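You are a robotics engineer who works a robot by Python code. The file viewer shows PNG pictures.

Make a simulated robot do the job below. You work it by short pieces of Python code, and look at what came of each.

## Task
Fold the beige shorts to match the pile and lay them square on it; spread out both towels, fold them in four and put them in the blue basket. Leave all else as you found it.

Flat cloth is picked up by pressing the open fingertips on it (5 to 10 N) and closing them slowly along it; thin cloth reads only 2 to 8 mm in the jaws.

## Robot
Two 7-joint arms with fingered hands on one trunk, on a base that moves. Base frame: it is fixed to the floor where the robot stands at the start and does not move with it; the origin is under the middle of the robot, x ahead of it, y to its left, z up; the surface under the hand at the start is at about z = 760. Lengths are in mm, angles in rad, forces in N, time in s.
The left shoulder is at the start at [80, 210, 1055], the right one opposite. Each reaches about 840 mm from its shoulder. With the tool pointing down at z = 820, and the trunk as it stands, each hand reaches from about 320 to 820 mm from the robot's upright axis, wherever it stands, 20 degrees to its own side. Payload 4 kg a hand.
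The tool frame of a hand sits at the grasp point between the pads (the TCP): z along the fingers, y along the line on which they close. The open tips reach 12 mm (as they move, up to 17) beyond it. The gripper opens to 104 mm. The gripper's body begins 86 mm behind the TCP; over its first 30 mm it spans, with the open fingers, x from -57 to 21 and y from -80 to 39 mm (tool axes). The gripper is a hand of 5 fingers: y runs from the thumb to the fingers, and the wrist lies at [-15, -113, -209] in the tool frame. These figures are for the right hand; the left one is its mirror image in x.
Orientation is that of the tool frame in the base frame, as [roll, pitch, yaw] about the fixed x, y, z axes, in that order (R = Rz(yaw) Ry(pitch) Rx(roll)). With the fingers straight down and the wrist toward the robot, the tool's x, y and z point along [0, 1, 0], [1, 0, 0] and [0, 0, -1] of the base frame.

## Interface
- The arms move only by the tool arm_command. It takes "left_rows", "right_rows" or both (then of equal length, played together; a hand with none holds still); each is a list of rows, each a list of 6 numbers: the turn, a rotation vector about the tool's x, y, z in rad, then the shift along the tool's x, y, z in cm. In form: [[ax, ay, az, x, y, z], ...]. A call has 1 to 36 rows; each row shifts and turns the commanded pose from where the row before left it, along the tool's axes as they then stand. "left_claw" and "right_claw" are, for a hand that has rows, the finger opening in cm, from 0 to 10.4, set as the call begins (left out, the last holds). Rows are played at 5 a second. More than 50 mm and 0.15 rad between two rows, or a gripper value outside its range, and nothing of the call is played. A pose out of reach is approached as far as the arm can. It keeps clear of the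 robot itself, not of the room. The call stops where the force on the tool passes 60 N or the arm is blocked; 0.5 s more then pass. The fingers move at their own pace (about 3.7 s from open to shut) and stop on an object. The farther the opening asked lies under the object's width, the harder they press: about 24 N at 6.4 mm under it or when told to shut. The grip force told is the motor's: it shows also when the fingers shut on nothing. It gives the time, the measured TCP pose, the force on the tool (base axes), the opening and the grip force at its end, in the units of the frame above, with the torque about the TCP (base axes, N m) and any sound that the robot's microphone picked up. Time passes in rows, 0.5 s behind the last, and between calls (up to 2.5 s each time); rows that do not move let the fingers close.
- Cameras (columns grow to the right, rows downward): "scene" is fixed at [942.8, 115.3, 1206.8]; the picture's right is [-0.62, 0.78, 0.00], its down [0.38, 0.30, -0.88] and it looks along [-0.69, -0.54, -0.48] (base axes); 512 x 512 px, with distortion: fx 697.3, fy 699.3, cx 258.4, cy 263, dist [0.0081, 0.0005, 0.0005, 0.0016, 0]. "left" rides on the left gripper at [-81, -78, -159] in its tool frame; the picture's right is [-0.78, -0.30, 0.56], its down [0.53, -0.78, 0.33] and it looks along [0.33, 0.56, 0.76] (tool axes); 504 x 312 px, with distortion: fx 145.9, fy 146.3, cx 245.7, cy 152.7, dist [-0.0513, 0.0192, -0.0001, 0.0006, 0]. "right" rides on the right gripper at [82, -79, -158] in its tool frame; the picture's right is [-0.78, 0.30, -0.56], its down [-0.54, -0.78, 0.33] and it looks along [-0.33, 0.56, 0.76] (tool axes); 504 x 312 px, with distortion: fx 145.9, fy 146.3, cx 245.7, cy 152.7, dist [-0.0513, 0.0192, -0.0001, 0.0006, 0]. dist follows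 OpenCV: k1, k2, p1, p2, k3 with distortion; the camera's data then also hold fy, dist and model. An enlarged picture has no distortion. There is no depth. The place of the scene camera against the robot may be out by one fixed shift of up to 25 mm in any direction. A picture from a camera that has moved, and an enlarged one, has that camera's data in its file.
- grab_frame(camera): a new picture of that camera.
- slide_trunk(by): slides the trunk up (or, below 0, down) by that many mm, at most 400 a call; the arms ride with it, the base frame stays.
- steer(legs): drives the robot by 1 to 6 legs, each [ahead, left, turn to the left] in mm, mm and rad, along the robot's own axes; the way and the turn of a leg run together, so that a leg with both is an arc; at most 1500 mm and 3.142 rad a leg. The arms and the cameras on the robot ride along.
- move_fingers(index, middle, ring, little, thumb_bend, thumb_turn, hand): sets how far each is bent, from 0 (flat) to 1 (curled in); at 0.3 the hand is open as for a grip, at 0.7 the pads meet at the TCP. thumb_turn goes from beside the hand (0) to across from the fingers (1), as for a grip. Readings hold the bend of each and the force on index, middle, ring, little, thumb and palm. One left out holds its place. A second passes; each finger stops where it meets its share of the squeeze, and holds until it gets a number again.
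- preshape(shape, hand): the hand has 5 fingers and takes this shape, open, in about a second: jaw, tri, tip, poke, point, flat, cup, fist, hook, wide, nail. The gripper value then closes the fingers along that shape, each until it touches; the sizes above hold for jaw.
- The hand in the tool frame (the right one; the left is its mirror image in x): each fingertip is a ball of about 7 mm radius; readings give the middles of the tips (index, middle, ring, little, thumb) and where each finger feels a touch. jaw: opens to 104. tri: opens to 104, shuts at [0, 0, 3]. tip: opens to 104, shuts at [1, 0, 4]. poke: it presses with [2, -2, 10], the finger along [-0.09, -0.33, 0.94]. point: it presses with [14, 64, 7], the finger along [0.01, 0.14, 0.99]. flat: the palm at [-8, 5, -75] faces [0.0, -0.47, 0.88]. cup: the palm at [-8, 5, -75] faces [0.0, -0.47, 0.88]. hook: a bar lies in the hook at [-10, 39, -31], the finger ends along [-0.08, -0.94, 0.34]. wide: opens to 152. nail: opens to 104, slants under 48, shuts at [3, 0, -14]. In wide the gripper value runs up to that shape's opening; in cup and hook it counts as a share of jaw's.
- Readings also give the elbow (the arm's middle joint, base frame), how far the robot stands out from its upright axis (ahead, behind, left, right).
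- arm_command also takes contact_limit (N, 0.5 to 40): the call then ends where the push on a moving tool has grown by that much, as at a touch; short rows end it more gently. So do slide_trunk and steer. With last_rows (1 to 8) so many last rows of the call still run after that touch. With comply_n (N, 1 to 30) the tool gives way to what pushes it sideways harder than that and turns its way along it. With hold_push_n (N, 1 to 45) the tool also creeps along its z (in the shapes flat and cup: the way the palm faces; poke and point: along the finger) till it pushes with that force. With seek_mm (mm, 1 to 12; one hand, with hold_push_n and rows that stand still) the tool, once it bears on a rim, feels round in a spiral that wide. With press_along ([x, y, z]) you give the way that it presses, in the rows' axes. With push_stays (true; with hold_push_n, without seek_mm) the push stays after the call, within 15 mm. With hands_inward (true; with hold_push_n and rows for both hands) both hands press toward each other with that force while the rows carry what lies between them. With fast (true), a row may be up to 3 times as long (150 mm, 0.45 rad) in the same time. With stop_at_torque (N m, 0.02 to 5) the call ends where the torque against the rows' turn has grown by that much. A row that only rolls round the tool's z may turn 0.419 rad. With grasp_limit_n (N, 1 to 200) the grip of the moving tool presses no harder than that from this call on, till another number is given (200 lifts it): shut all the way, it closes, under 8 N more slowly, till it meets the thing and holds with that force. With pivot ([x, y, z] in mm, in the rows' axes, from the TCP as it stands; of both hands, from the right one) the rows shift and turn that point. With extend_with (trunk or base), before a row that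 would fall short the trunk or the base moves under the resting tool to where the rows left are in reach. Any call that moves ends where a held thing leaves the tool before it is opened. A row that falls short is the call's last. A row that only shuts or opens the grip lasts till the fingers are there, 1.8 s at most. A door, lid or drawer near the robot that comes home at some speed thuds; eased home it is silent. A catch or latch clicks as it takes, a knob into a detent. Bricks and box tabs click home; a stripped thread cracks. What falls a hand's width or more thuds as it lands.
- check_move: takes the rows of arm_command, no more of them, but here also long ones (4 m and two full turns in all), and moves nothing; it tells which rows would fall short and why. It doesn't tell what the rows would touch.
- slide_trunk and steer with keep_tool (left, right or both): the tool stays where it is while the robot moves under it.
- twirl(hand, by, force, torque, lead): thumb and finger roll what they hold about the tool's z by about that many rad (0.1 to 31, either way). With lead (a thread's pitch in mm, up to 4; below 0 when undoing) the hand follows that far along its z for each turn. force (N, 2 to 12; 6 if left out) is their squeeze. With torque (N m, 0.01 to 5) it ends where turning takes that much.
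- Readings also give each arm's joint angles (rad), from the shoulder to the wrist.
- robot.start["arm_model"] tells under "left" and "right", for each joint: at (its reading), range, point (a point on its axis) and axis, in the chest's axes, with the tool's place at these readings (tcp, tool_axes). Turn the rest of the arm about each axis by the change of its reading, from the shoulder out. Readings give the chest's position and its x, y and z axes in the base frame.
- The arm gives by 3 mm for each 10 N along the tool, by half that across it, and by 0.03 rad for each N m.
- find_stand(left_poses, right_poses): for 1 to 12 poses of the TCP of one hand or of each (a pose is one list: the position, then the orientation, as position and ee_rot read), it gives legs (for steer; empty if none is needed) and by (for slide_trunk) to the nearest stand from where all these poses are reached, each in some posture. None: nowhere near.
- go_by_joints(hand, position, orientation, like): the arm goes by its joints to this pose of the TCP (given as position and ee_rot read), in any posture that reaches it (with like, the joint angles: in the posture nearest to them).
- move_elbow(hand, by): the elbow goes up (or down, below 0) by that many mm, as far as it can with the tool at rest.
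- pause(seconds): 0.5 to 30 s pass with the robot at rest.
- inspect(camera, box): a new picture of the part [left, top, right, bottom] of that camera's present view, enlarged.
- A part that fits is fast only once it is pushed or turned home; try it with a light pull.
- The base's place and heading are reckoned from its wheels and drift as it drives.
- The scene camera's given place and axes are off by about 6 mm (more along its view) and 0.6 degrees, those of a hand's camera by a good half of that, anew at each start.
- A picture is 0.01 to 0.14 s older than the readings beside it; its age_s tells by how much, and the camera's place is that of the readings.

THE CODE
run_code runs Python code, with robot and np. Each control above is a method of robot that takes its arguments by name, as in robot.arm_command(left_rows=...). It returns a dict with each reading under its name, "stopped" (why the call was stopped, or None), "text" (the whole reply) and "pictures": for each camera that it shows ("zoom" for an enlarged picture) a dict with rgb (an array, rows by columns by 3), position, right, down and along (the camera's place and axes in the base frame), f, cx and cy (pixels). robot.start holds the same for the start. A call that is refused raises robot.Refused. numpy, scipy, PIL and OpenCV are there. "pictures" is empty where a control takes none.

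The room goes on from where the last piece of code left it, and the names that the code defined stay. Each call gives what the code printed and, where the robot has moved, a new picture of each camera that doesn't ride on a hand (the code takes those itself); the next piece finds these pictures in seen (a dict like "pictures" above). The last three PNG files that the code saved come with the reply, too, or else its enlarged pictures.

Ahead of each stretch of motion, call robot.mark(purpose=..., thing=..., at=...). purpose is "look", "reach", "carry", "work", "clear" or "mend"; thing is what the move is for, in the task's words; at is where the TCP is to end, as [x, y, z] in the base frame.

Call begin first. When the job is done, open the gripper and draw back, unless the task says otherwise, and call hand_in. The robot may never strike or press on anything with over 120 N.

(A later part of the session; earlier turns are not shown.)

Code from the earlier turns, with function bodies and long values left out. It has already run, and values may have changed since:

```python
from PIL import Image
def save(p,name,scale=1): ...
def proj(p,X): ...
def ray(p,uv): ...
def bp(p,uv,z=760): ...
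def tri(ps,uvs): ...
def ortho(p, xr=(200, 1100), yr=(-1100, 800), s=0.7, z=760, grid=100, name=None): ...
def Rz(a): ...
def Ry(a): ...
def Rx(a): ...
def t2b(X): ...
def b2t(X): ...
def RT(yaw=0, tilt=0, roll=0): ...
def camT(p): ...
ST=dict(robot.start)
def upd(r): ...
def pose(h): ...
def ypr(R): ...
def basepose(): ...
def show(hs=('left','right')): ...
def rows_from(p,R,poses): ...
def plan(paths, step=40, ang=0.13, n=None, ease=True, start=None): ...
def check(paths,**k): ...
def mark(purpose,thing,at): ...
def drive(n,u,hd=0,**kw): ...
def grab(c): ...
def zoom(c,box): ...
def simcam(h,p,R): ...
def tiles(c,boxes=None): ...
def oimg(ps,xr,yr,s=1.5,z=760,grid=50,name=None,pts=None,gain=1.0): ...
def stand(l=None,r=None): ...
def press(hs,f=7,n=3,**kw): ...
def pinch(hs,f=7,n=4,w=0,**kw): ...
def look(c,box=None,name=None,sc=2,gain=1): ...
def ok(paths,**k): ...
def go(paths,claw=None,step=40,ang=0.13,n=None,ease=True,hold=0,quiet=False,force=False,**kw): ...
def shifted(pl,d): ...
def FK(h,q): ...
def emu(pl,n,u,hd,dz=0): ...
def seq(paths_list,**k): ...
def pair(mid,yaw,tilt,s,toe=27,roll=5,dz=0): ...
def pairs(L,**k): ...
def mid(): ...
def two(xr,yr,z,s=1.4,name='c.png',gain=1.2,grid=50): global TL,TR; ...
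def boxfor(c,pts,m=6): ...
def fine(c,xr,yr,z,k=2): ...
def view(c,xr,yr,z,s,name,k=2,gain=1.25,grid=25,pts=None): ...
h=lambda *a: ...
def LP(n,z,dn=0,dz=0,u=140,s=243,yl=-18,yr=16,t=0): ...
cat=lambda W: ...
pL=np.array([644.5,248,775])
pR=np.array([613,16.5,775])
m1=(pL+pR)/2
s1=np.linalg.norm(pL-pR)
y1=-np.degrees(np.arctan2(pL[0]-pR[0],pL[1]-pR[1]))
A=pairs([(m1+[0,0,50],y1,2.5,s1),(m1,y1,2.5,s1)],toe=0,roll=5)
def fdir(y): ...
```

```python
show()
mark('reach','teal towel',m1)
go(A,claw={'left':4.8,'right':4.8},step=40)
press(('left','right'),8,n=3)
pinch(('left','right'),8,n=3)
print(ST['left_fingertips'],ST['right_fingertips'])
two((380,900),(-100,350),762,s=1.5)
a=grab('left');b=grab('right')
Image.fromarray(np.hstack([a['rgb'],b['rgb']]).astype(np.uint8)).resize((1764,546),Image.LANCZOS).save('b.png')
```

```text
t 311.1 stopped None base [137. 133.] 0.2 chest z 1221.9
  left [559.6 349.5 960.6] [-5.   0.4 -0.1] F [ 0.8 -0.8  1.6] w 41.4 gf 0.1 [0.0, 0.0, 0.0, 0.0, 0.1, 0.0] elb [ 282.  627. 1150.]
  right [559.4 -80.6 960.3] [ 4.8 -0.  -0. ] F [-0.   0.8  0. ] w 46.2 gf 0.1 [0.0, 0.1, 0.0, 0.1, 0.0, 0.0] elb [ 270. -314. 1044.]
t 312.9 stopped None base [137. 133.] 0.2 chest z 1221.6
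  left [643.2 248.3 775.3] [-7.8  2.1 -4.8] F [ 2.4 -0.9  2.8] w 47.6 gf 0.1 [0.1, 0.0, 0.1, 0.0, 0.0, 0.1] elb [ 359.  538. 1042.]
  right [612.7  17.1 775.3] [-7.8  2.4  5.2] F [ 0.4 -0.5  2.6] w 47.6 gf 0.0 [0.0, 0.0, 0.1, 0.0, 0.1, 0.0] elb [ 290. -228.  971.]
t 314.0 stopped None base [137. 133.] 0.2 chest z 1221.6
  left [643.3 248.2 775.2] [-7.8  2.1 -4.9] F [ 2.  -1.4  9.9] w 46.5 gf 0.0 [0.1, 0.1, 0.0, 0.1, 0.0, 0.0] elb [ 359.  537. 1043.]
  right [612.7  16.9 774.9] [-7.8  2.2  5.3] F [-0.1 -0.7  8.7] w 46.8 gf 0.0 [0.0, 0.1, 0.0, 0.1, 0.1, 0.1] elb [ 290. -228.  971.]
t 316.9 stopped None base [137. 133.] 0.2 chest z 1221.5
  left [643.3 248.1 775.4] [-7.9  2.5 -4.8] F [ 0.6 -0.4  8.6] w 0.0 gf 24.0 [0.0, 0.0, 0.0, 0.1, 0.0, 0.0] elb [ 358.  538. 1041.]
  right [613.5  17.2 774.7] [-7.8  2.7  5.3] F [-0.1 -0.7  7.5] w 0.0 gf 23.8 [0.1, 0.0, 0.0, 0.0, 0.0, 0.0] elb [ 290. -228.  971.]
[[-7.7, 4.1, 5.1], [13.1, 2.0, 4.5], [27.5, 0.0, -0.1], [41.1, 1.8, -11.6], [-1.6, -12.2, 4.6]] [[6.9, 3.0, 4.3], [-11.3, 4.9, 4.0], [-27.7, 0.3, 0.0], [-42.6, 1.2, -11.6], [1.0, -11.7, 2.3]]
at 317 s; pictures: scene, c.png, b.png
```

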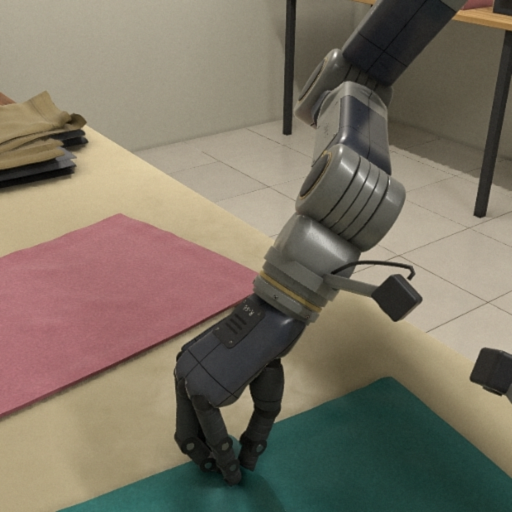

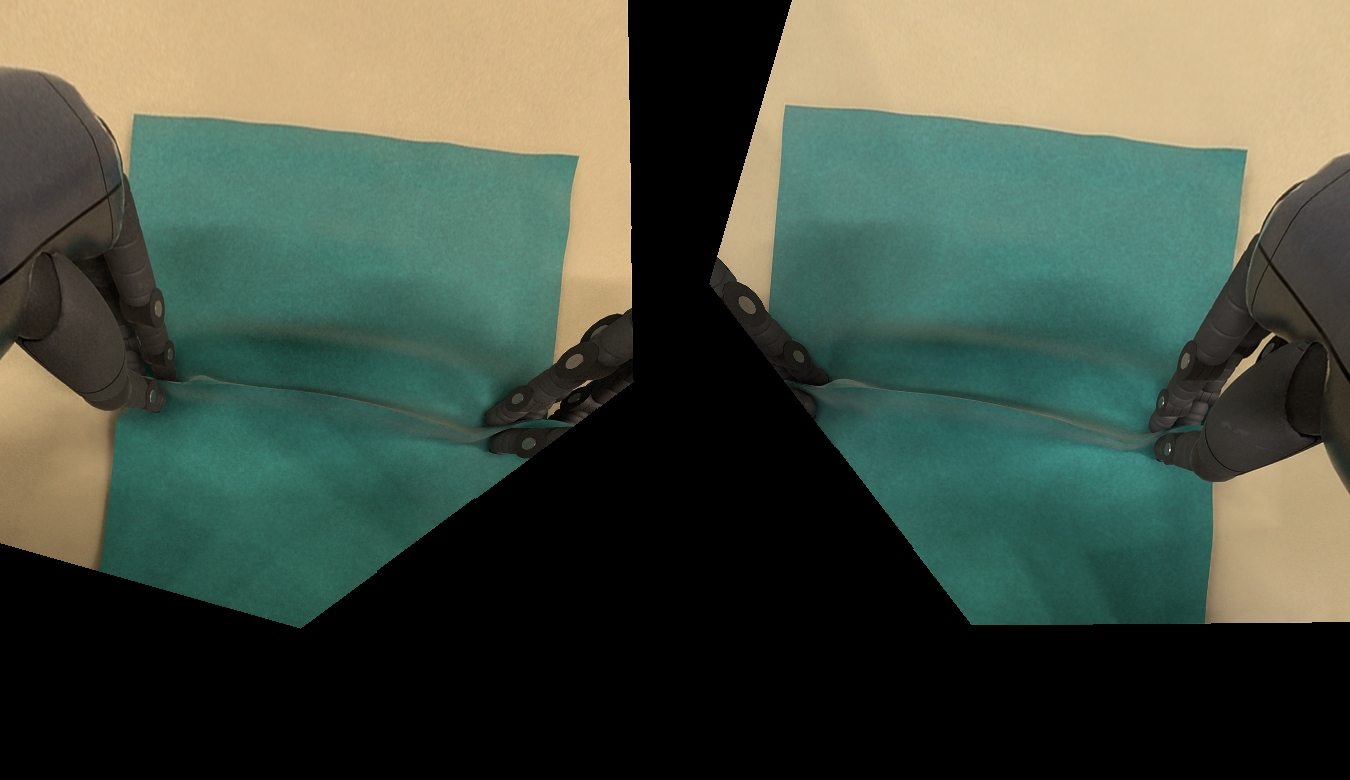

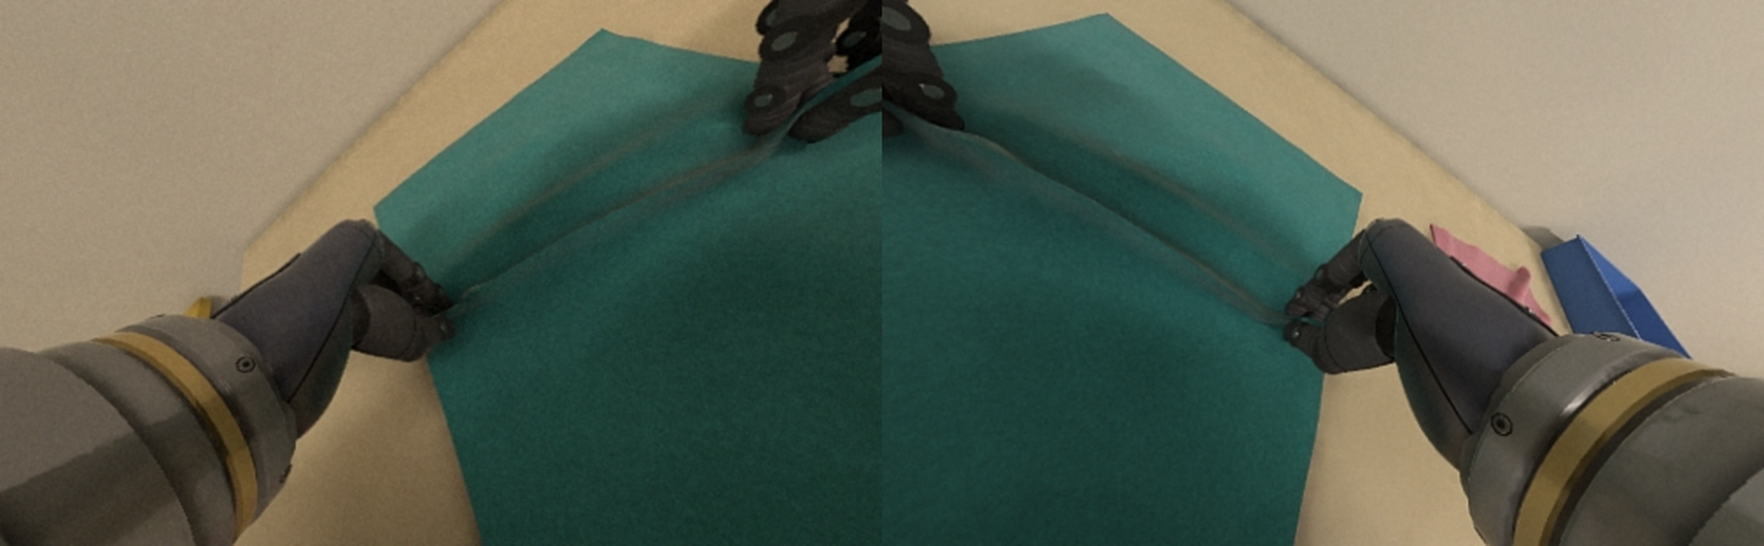

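```python
yl=-45; c=np.array([620,70,0.]); f=fdir(yl); end=c-85*f+[0,0,785]
top=end+215*f+[0,0,205]
print(top)
B1=pairs([(m1+[0,0,80],y1,2.5,s1),(m1+[5,-10,170],y1-4,3,s1+2),(top,yl,8,s1+3)],toe=0,roll=5)
mark('work','teal towel',top)
go(B1,step=22,ang=0.08)
print(ST['left_fingertips'],ST['right_fingertips'])
def lr(name='b.png',sc=1.75,gain=1.2):
    a=grab('left');b=grab('right')
    im=np.clip(np.hstack([a['rgb'],b['rgb']])*gain,0,255).astype(np.uint8)
    Image.fromarray(im).resize((int(1008*sc),int(312*sc)),Image.LANCZOS).save(name); return a,b
a,b=lr(); q=look('scene',name='a.png',sc=2,gain=1.2)
```

```text
[711.92388155 -21.92388155 990.        ]
t 322.0 stopped None base [137. 133.] 0.2 chest z 1222.7
  left [797.2  62.9 986.6] [-44.5   7.9  -5.2] F [ 1.3 -0.9 -0.1] w 0.0 gf 23.6 [0.1, 0.1, 0.1, 0.0, 0.0, 0.0] elb [ 505.  399. 1159.]
  right [ 629.  -105.   986.4] [-44.9   7.7   4.6] F [-0.8  1.3 -0.2] w 0.0 gf 23.6 [0.0, 0.1, 0.1, 0.1, 0.0, 0.0] elb [ 366. -244. 1020.]
[[-7.2, 5.0, 4.4], [13.2, -0.3, 4.2], [27.5, 0.0, -0.1], [41.1, 1.8, -11.6], [-2.0, -9.5, 4.1]] [[7.3, 4.4, 4.9], [-12.6, 5.0, 4.1], [-27.7, 0.3, 0.0], [-42.6, 1.2, -11.6], [-0.9, -9.6, 3.1]]
at 323 s; pictures: scene, b.png, a.png
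```

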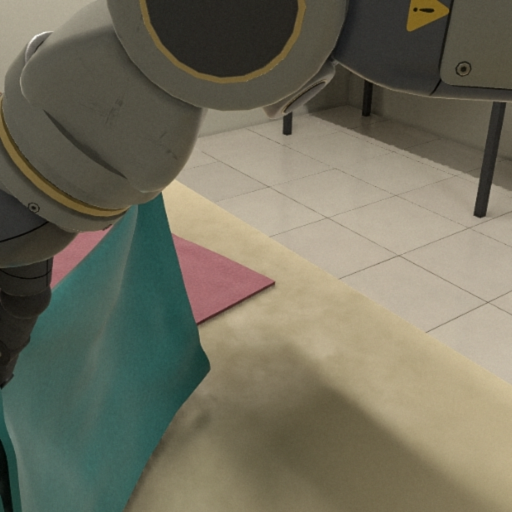

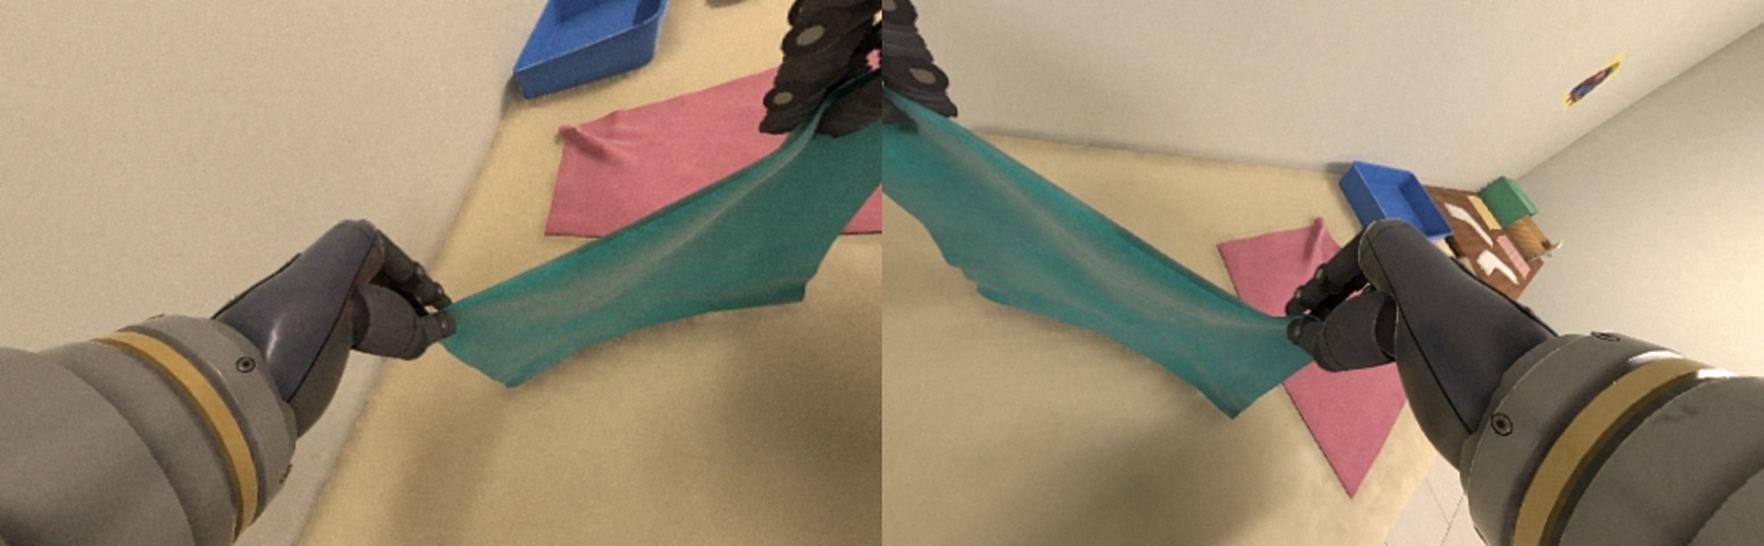

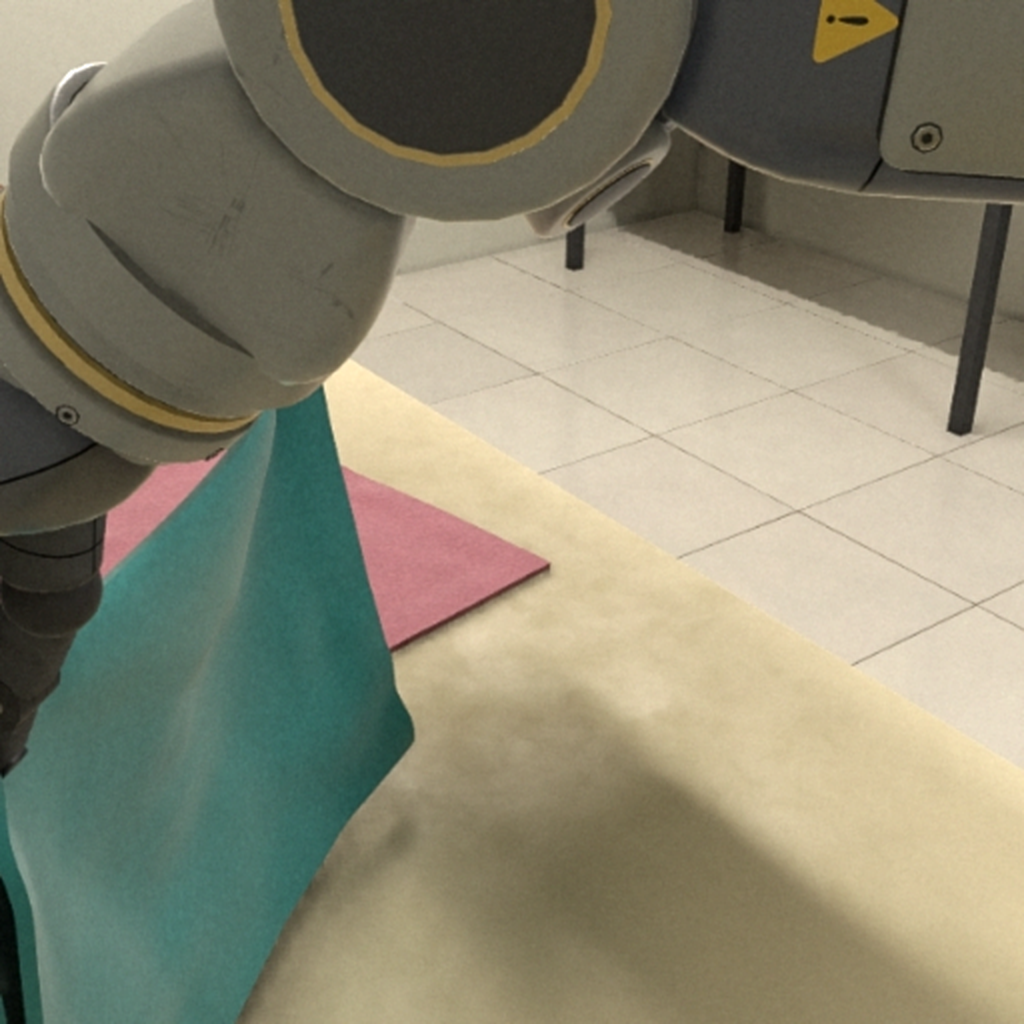

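```python
k=1/1.75
for uvL,uvR in [((513,387),(980-882,290)),((803,298),(1233-882,418)),((660,320),(1100-882,335))]:
    X,e=tri([a,b],[np.array(uvL)*k,np.array(uvR)*k]); d=X-mid(); print(np.round(X),np.round(e,1),'along',round(d@f),'across',round(d@fdir(yl+90)))
```

```text
[768.  86. 835.] [4.3 4.3] along -37 across 114
[578. -81. 815.] [4.7 4.7] along -53 across -138
[667.  16. 950.] [3.1 3.1] along -58 across -6
at 323 s; pictures: none, as the robot has not moved
```

```python
def lay(topxy,yl,dist,s,tl=30,z0=975,zend=785,**k):
    f=fdir(yl); t=np.array([topxy[0],topxy[1],0.])
    L=[(t+[0,0,z0],yl,8,s),(t-0.3*dist*f+[0,0,z0-0.24*(z0-zend)],yl,14,s),(t-0.68*dist*f+[0,0,z0-0.74*(z0-zend)],yl,tl-5,s),(t-dist*f+[0,0,zend],yl,tl,s)]
    return pairs(L,toe=0,roll=5), t-dist*f
for topxy in [(775,10),(780,-20),(770,-40),(800,0)]:
  for yl_ in (-45,-40):
    Bp,e=lay(topxy,yl_,290,s1+2); f_=fdir(yl_); c_=e+90*f_
    D=pairs([(e-40*f_+[0,0,830],yl_,25,s1)],toe=0,roll=5)
    y2=yl_+90
    Cp=pairs([(c_+[0,0,850],y2,2.5,175),(c_+[0,0,778],y2,2.5,175),(c_+[0,0,920],y2,2.5,175)],toe=3,roll=8)
    print(topxy,yl_,np.round(e),np.round(c_),seq([Bp,D,Cp])[:300])
```

```text
(775, 10) -45 [570. 215.   0.] [634. 151.   0.] every row is in reach 
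(775, 10) -40 [553. 196.   0.] [622. 139.   0.] every row is in reach 
(780, -20) -45 [575. 185.   0.] [639. 121.   0.] every row is in reach 
(780, -20) -40 [558. 166.   0.] [627. 109.   0.] every row is in reach 
(770, -40) -45 [565. 165.   0.] [629. 101.   0.] every row is in reach 
(770, -40) -40 [548. 146.   0.] [617.  89.   0.] every row is in reach 
(800, 0) -45 [595. 205.   0.] [659. 141.   0.] left hand would fall short: row 1 (row 1: joint 4 at its end (1 is at the shoulder); short by 8.0 mm and 0.0 rad; another posture of the arm reaches the last pose; with extend_with the robot looks for a place from which the rows are in reach) 
(800, 0) -40 [578. 186.   0.] [647. 129.   0.] every row is in reach
at 325 s; pictures: scene
```

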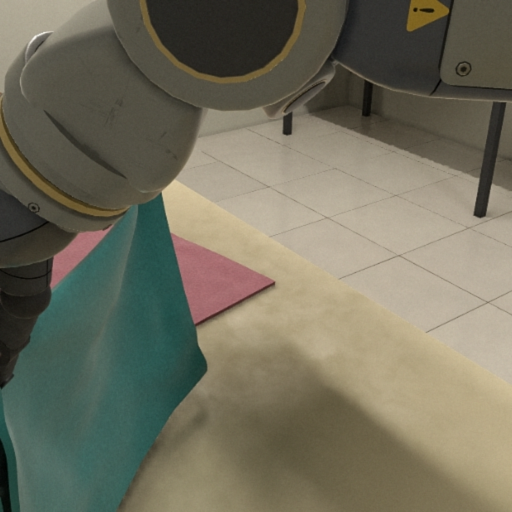

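```python
Bp,e=lay((768,-32),-45,290,s1+2,tl=30,z0=968,zend=785)
mark('work','teal towel',e+[0,0,785])
go(Bp,step=22,ang=0.08)
print(ST['left_fingertips'],ST['right_fingertips'])
a,b=lr(); two((400,900),(-150,380),765,s=1.4)
```

```text
t 330.5 stopped None base [137. 133.] 0.2 chest z 1222.3
  left [647.4 258.3 786. ] [-45.4  29.9  -4.9] F [-0.4  1.   0.2] w 0.0 gf 23.9 [0.0, 0.0, 0.0, 0.1, 0.1, 0.0] elb [237. 486. 959.]
  right [480.   90.4 785.3] [-44.8  30.2   5.1] F [-2.   1.1 -0.1] w 0.0 gf 24.4 [0.1, 0.1, 0.0, 0.1, 0.0, 0.0] elb [263. -88. 925.]
[[-7.6, 6.1, 5.4], [13.2, -0.3, 4.2], [27.5, 0.0, -0.1], [41.1, 1.8, -11.6], [-2.8, -8.4, 2.0]] [[8.4, 3.9, 5.1], [-12.6, 5.0, 4.1], [-27.7, 0.3, 0.0], [-42.6, 1.2, -11.6], [0.2, -8.9, 2.9]]
at 331 s; pictures: scene, b.png, c.png
```

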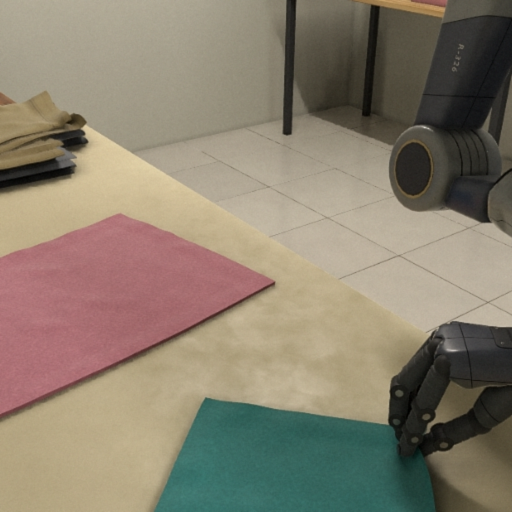

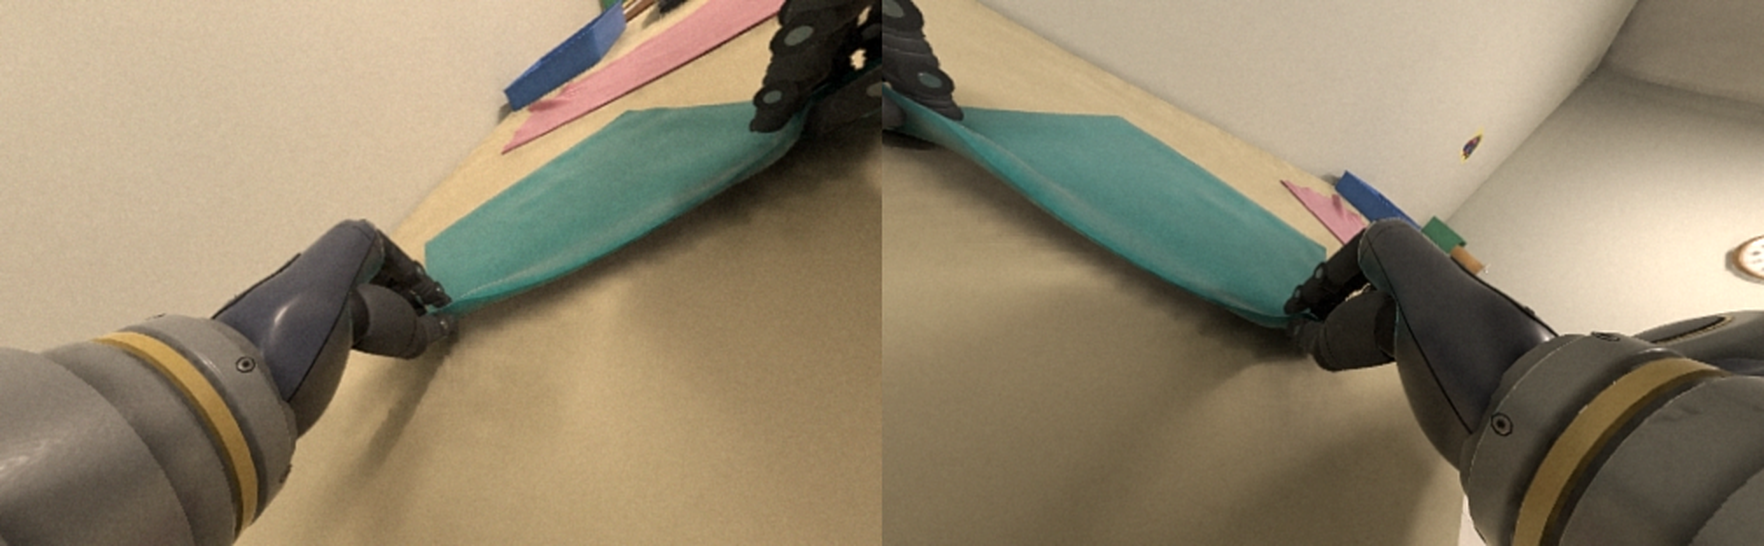

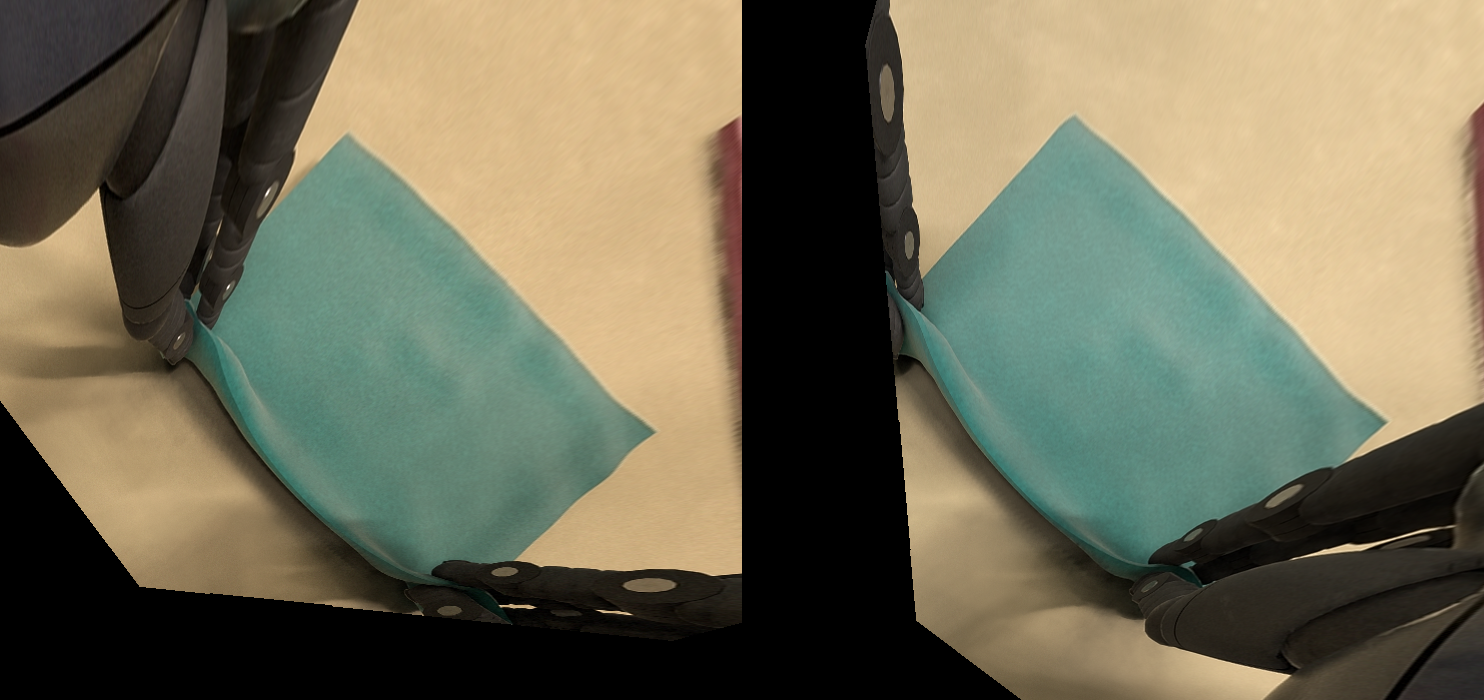

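```python
q=look('scene',[130,360,430,512],name='a.png',sc=2,gain=1.4)
bL=boxfor('left',[[815,140,765],[595,-85,765],[520,40,765],[740,210,765]],10); q=look('left',bL,name='b.png',sc=2,gain=1.2)
bR=boxfor('right',[[815,140,765],[595,-85,765],[660,290,765]],10); q=look('right',bR,name='c.png',sc=2,gain=1.2); print(bL,bR)
```

```text
[np.float64(228.51128637348148), np.float64(54.20497611595357), np.float64(412.62804479958425), np.float64(171.67330213605536)] [0, np.float64(30.641361974540317), np.float64(265.3745955720613), np.float64(152.8564063245385)]
at 331 s; pictures: a.png, b.png, c.png
```

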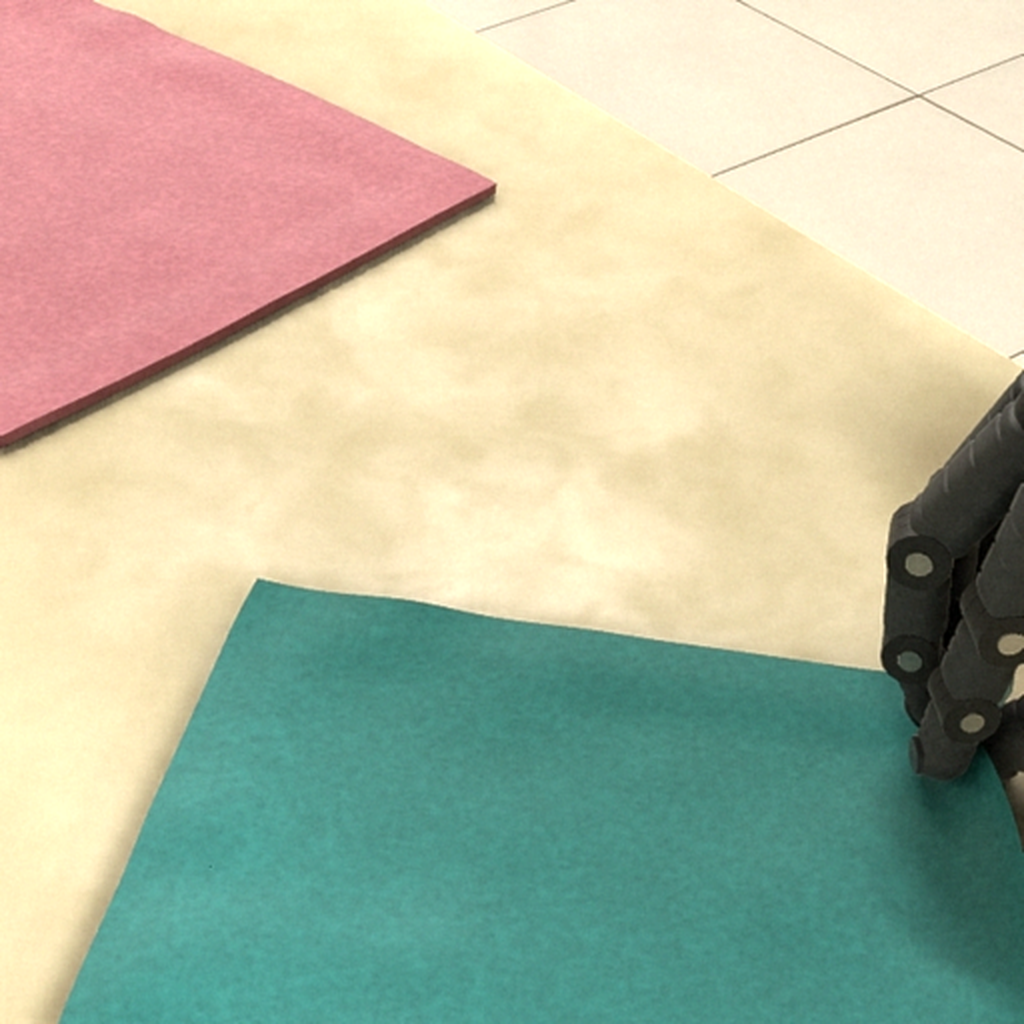

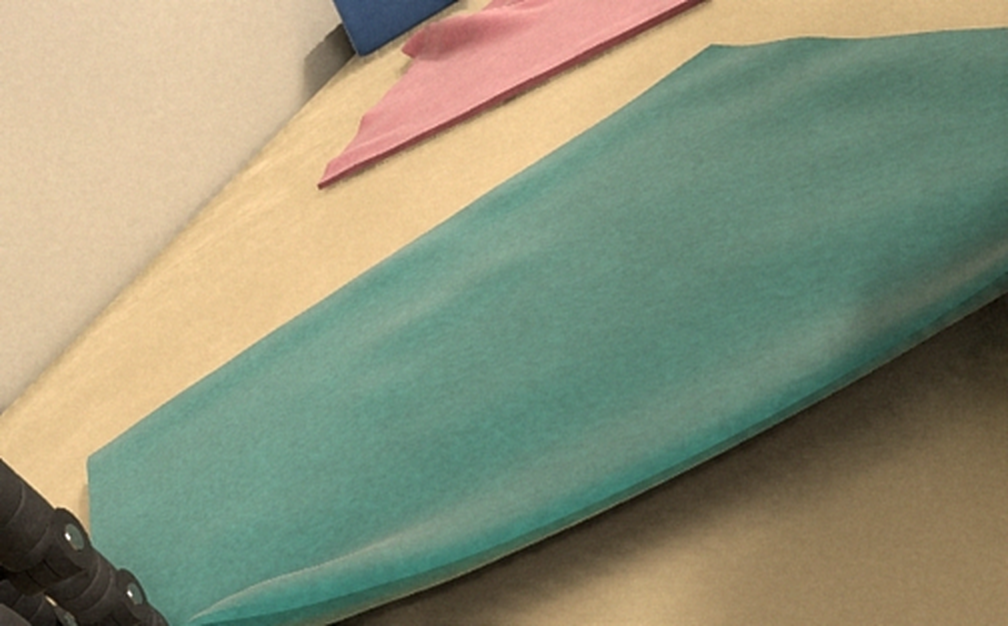

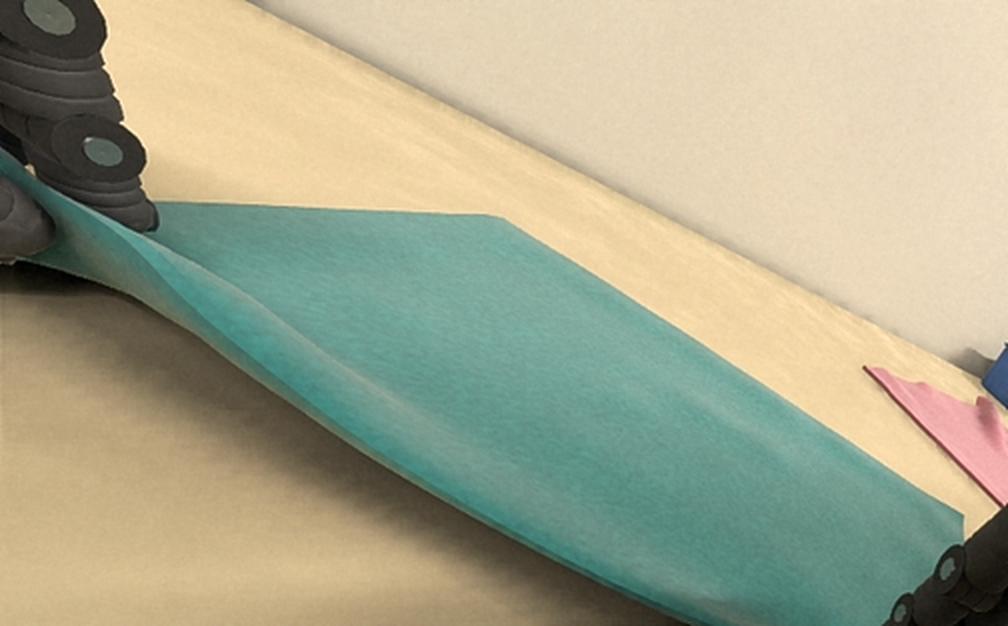

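```python
f=fdir(-45); m=mid(); c=np.array([628,109,0.])
mark('clear','teal towel',m-35*f+[0,0,55])
go(pairs([(m+[0,0,3],-45,30,s1+2)],toe=0,roll=5),claw={'left':4.4,'right':4.4},n=2,hold=4)
W=[pair(m-18*f+[0,0,25],-45,28,s1+2,toe=0,roll=5),pair(m-20*f+[0,0,70],-42,20,s1+2,toe=0,roll=5),pair(c+[-25,25,885],-5,8,230,toe=0,roll=6),pair(c+[0,0,880],45,2.5,190,toe=2,roll=8)]
mark('reach','teal towel',c+[0,0,880])
go(cat(W),claw={'left':5.2,'right':5.2},step=35,ang=0.12)
a,b=lr(); two((400,900),(-150,380),768,s=1.4)
```

```text
t 331.8 stopped None base [137. 133.] 0.2 chest z 1222.3
  left [647.6 257.2 788.3] [-44.9  29.9  -5. ] F [ 0.9  1.3 -0.8] w 43.1 gf 0.1 [0.0, 0.0, 0.1, 0.1, 0.0, 0.0] elb [237. 487. 959.]
  right [480.4  90.  788. ] [-45.3  30.2   5.1] F [ 0.1 -1.5 -0.6] w 44.2 gf 0.0 [0.0, 0.0, 0.0, 0.0, 0.1, 0.1] elb [266. -87. 926.]
t 336.4 stopped None base [137. 133.] 0.2 chest z 1221.8
  left [560.5 176.4 879.8] [43.1  2.6 -8.2] F [ 0.2 -1.6 -0.2] w 50.4 gf 0.2 [0.0, 0.1, 0.0, 0.0, 0.0, 0.0] elb [334. 373. 947.]
  right [695.4  42.7 879.4] [47.   2.5  7.9] F [-0.7  0.3  0.9] w 51.0 gf 0.0 [0.0, 0.0, 0.1, 0.1, 0.1, 0.0] elb [366. -85. 960.]
at 336 s; pictures: scene, b.png, c.png
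```

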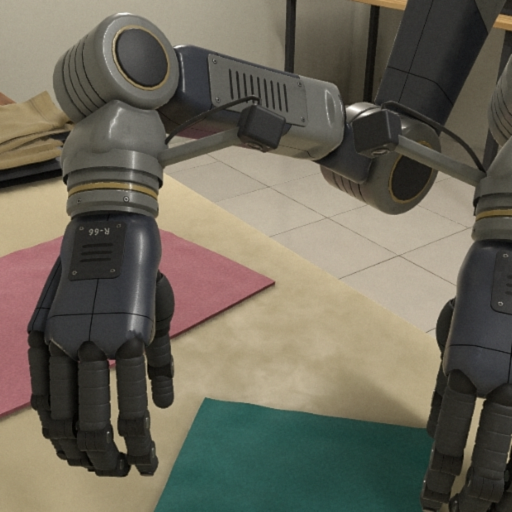

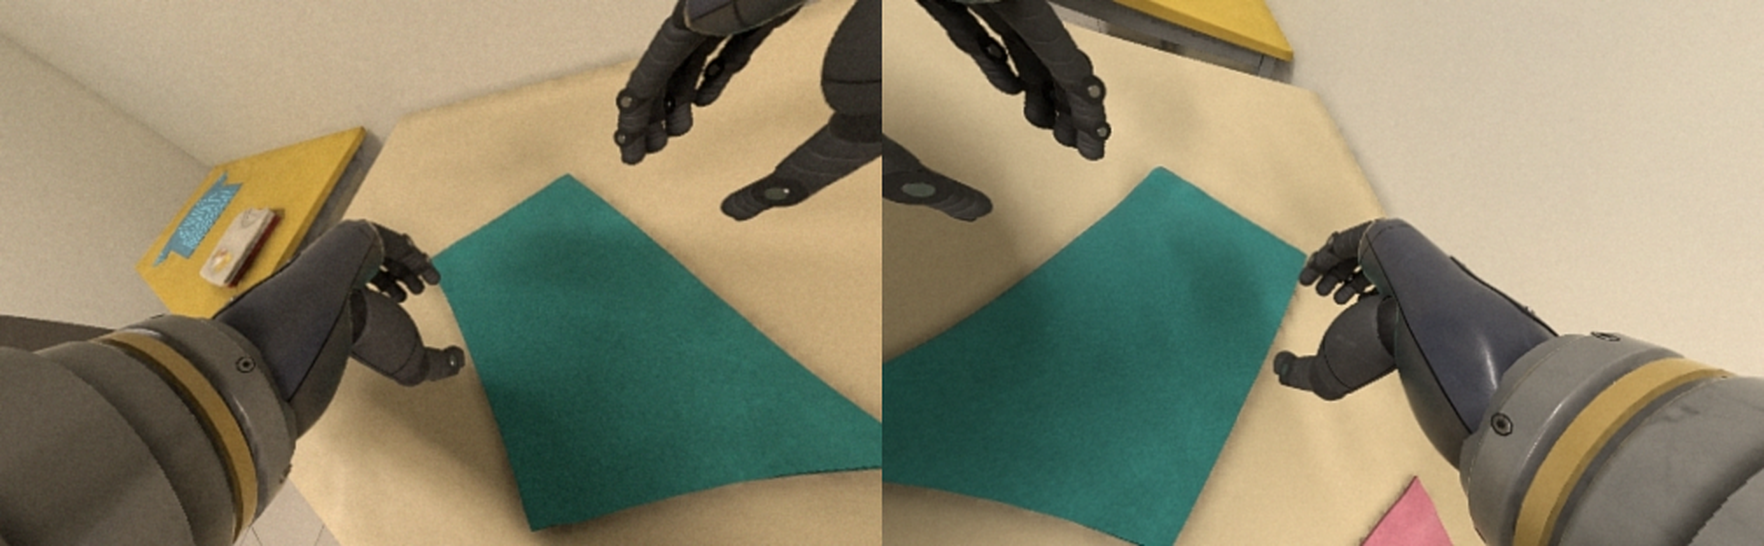

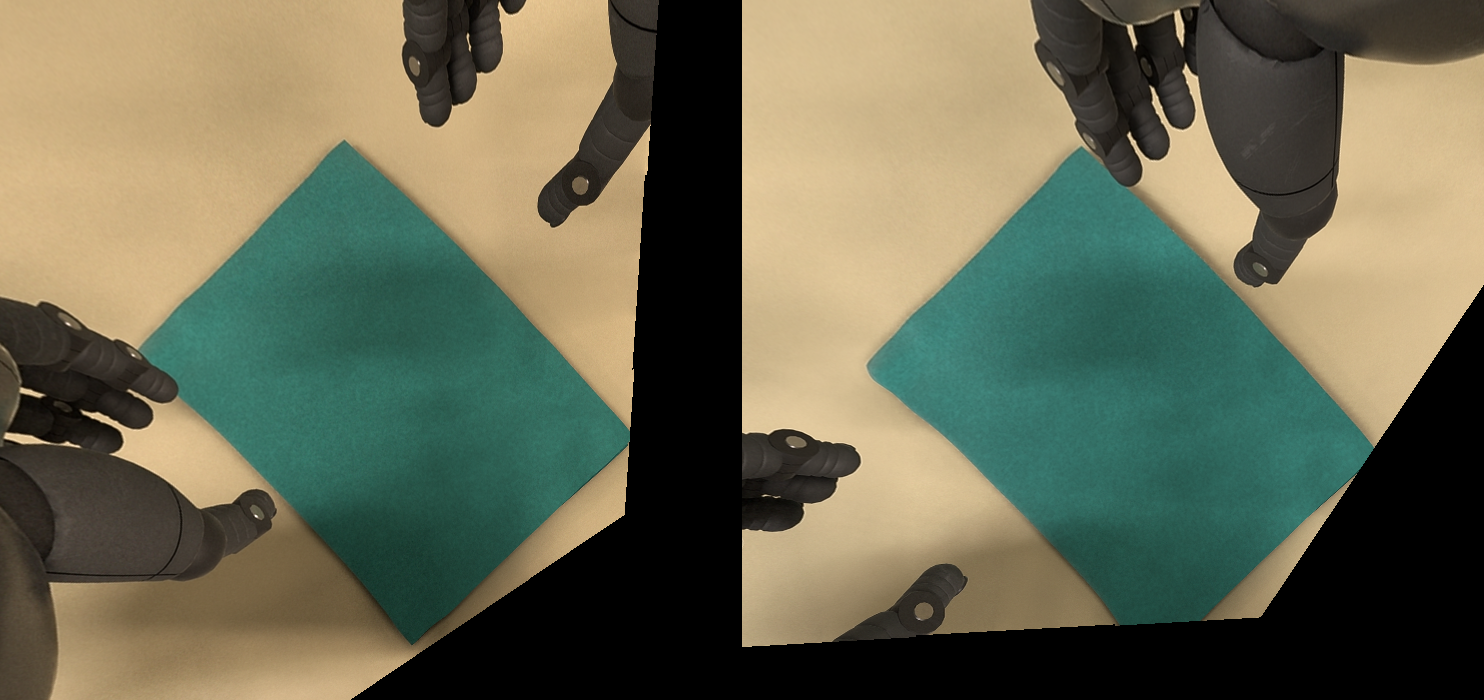

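```python
bR=boxfor('right',[[583,-70,765],[690,35,765],[640,-50,765],[540,-20,765]],8); q=look('right',bR,name='a.png',sc=2,gain=1.5); print(bR)
bL=boxfor('left',[[583,-70,765],[439,85,765],[520,60,765]],8); q=look('left',bL,name='b.png',sc=2,gain=1.6); print(bL)
q=look('scene',[140,380,300,512],name='c.png',sc=2,gain=1.6)
```

```text
[np.float64(112.35392097008727), np.float64(193.62339996484195), np.float64(224.84907898150786), 312]
[np.float64(296.4022047670781), np.float64(242.69628175263807), 504, np.float64(311.4559977088552)]
at 336 s; pictures: a.png, b.png, c.png
```

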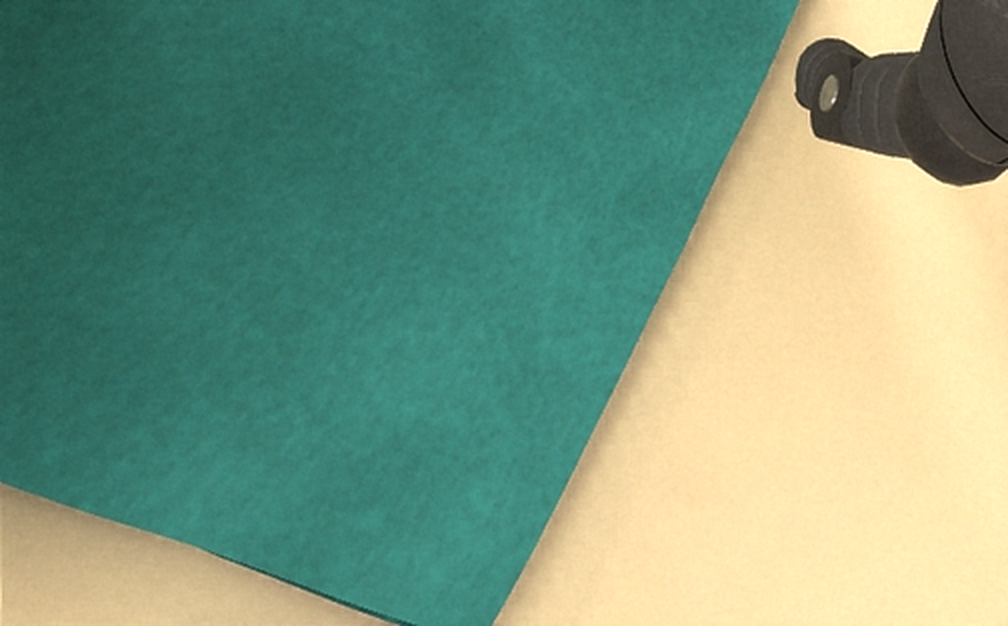

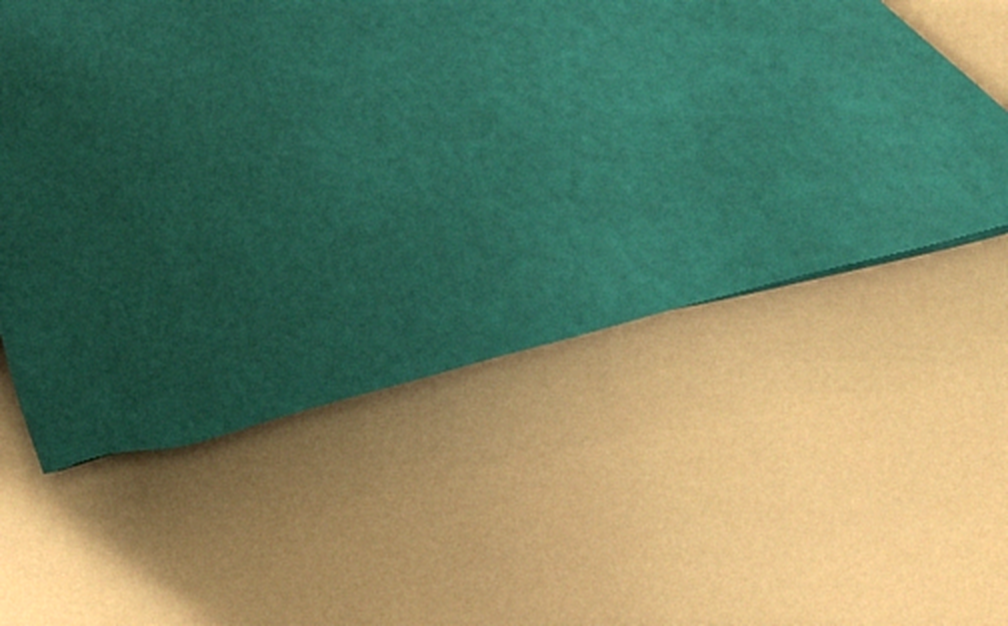

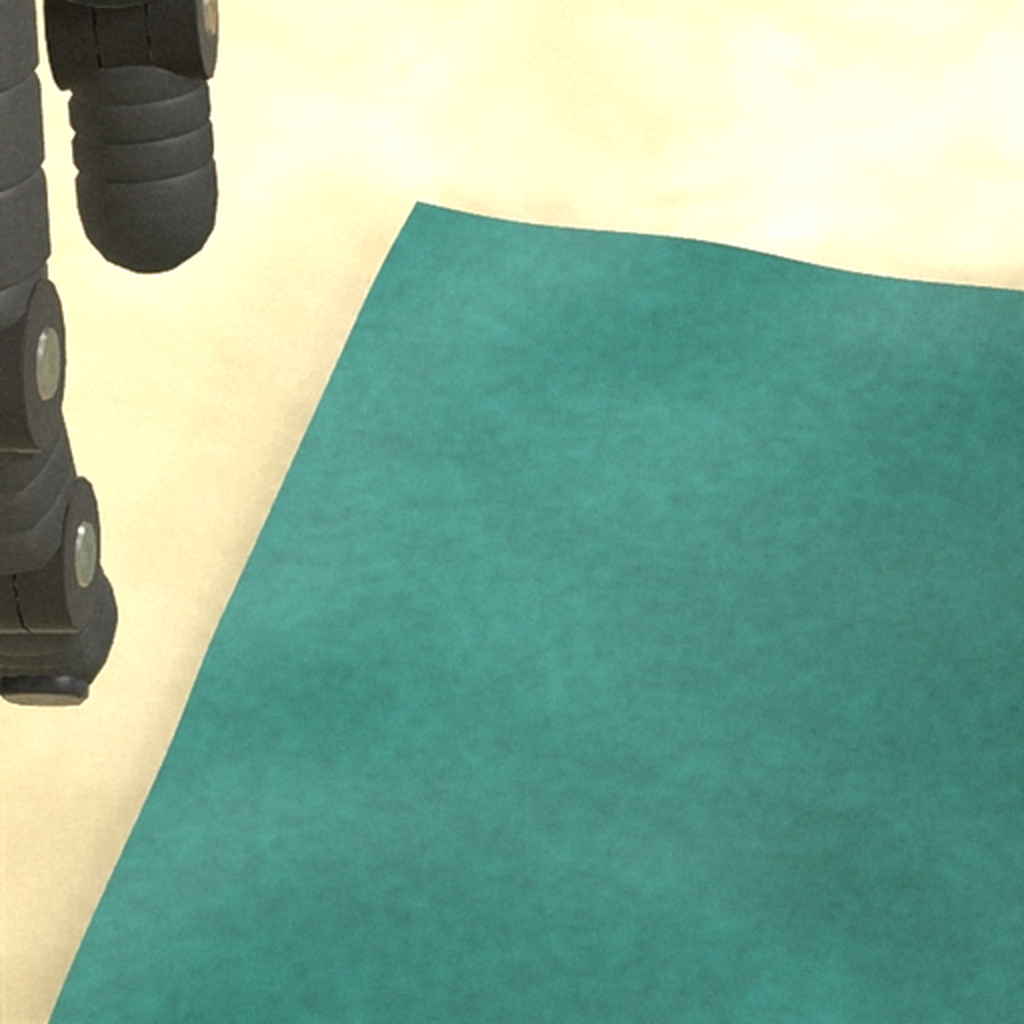

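```python
pL=np.array([565.5,172.8,778]); pR=np.array([671.2,64.5,778])
m2=(pL+pR)/2; s2=np.linalg.norm(pL-pR); y2=-np.degrees(np.arctan2(pL[0]-pR[0],pL[1]-pR[1])); print(m2,s2,y2)
A=pairs([(m2+[0,0,40],y2,2.5,s2),(m2,y2,2.5,s2)],toe=3,roll=10)
print(ok(A))
mark('reach','teal towel',m2)
go(A,claw={'left':5.6,'right':5.6},step=35)
press(('left','right'),8,n=3)
pinch(('left','right'),8,n=3)
print(ST['left_fingertips'],ST['right_fingertips'])
a,b=lr(); two((400,900),(-150,380),768,s=1.4)
```

```text
[618.35 118.65 778.  ] 151.3320190838674 44.30391730115148
(True, 'every row is in reach\nleft ')
t 337.9 stopped None base [137. 133.] 0.2 chest z 1222.0
  left [564.9 172.4 779. ] [41.3  2.4 -9.8] F [ 1.4 -1.   3.7] w 55.2 gf 0.1 [0.0, 0.0, 0.1, 0.1, 0.1, 0.0] elb [276. 378. 930.]
  right [670.5  64.5 778.8] [47.3  2.6 10.1] F [-1.7  0.1  3.1] w 55.2 gf 0.1 [0.0, 0.0, 0.0, 0.0, 0.1, 0.1] elb [325. -80. 941.]
t 339.0 stopped None base [137. 133.] 0.2 chest z 1222.0
  left [565.  172.5 777.4] [41.3  2.5 -9.9] F [ 2.2 -0.3  7. ] w 55.4 gf 0.1 [0.1, 0.1, 0.2, 0.1, 0.1, 0.0] elb [276. 378. 929.]
  right [671.   64.4 778. ] [47.3  2.7  9.9] F [-2.   1.   7.2] w 56.6 gf 0.1 [0.0, 0.0, 0.1, 0.0, 0.0, 0.0] elb [326. -79. 941.]
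t 342.9 stopped None base [137. 133.] 0.2 chest z 1222.0
  left [566.1 172.4 778.2] [ 41.3   2.6 -10. ] F [ 1.7 -0.4  7.8] w 0.0 gf 23.8 [0.0, 0.1, 0.0, 0.0, 0.0, 0.0] elb [277. 378. 930.]
  right [671.3  66.6 777.8] [47.5  3.1  9.9] F [-0.6  2.1  9.1] w 0.0 gf 24.1 [0.1, 0.1, 0.0, 0.0, 0.0, 0.0] elb [326. -79. 941.]
[[-6.8, 3.7, 5.5], [12.0, 7.6, 4.1], [28.4, -0.4, -0.3], [41.9, 2.0, -12.0], [-1.0, -13.9, 2.6]] [[6.3, 5.6, 5.2], [-10.7, 5.2, 3.8], [-27.4, -1.4, -0.1], [-42.1, 2.6, -11.7], [2.0, -13.0, 2.3]]
at 343 s; pictures: scene, b.png, c.png
```

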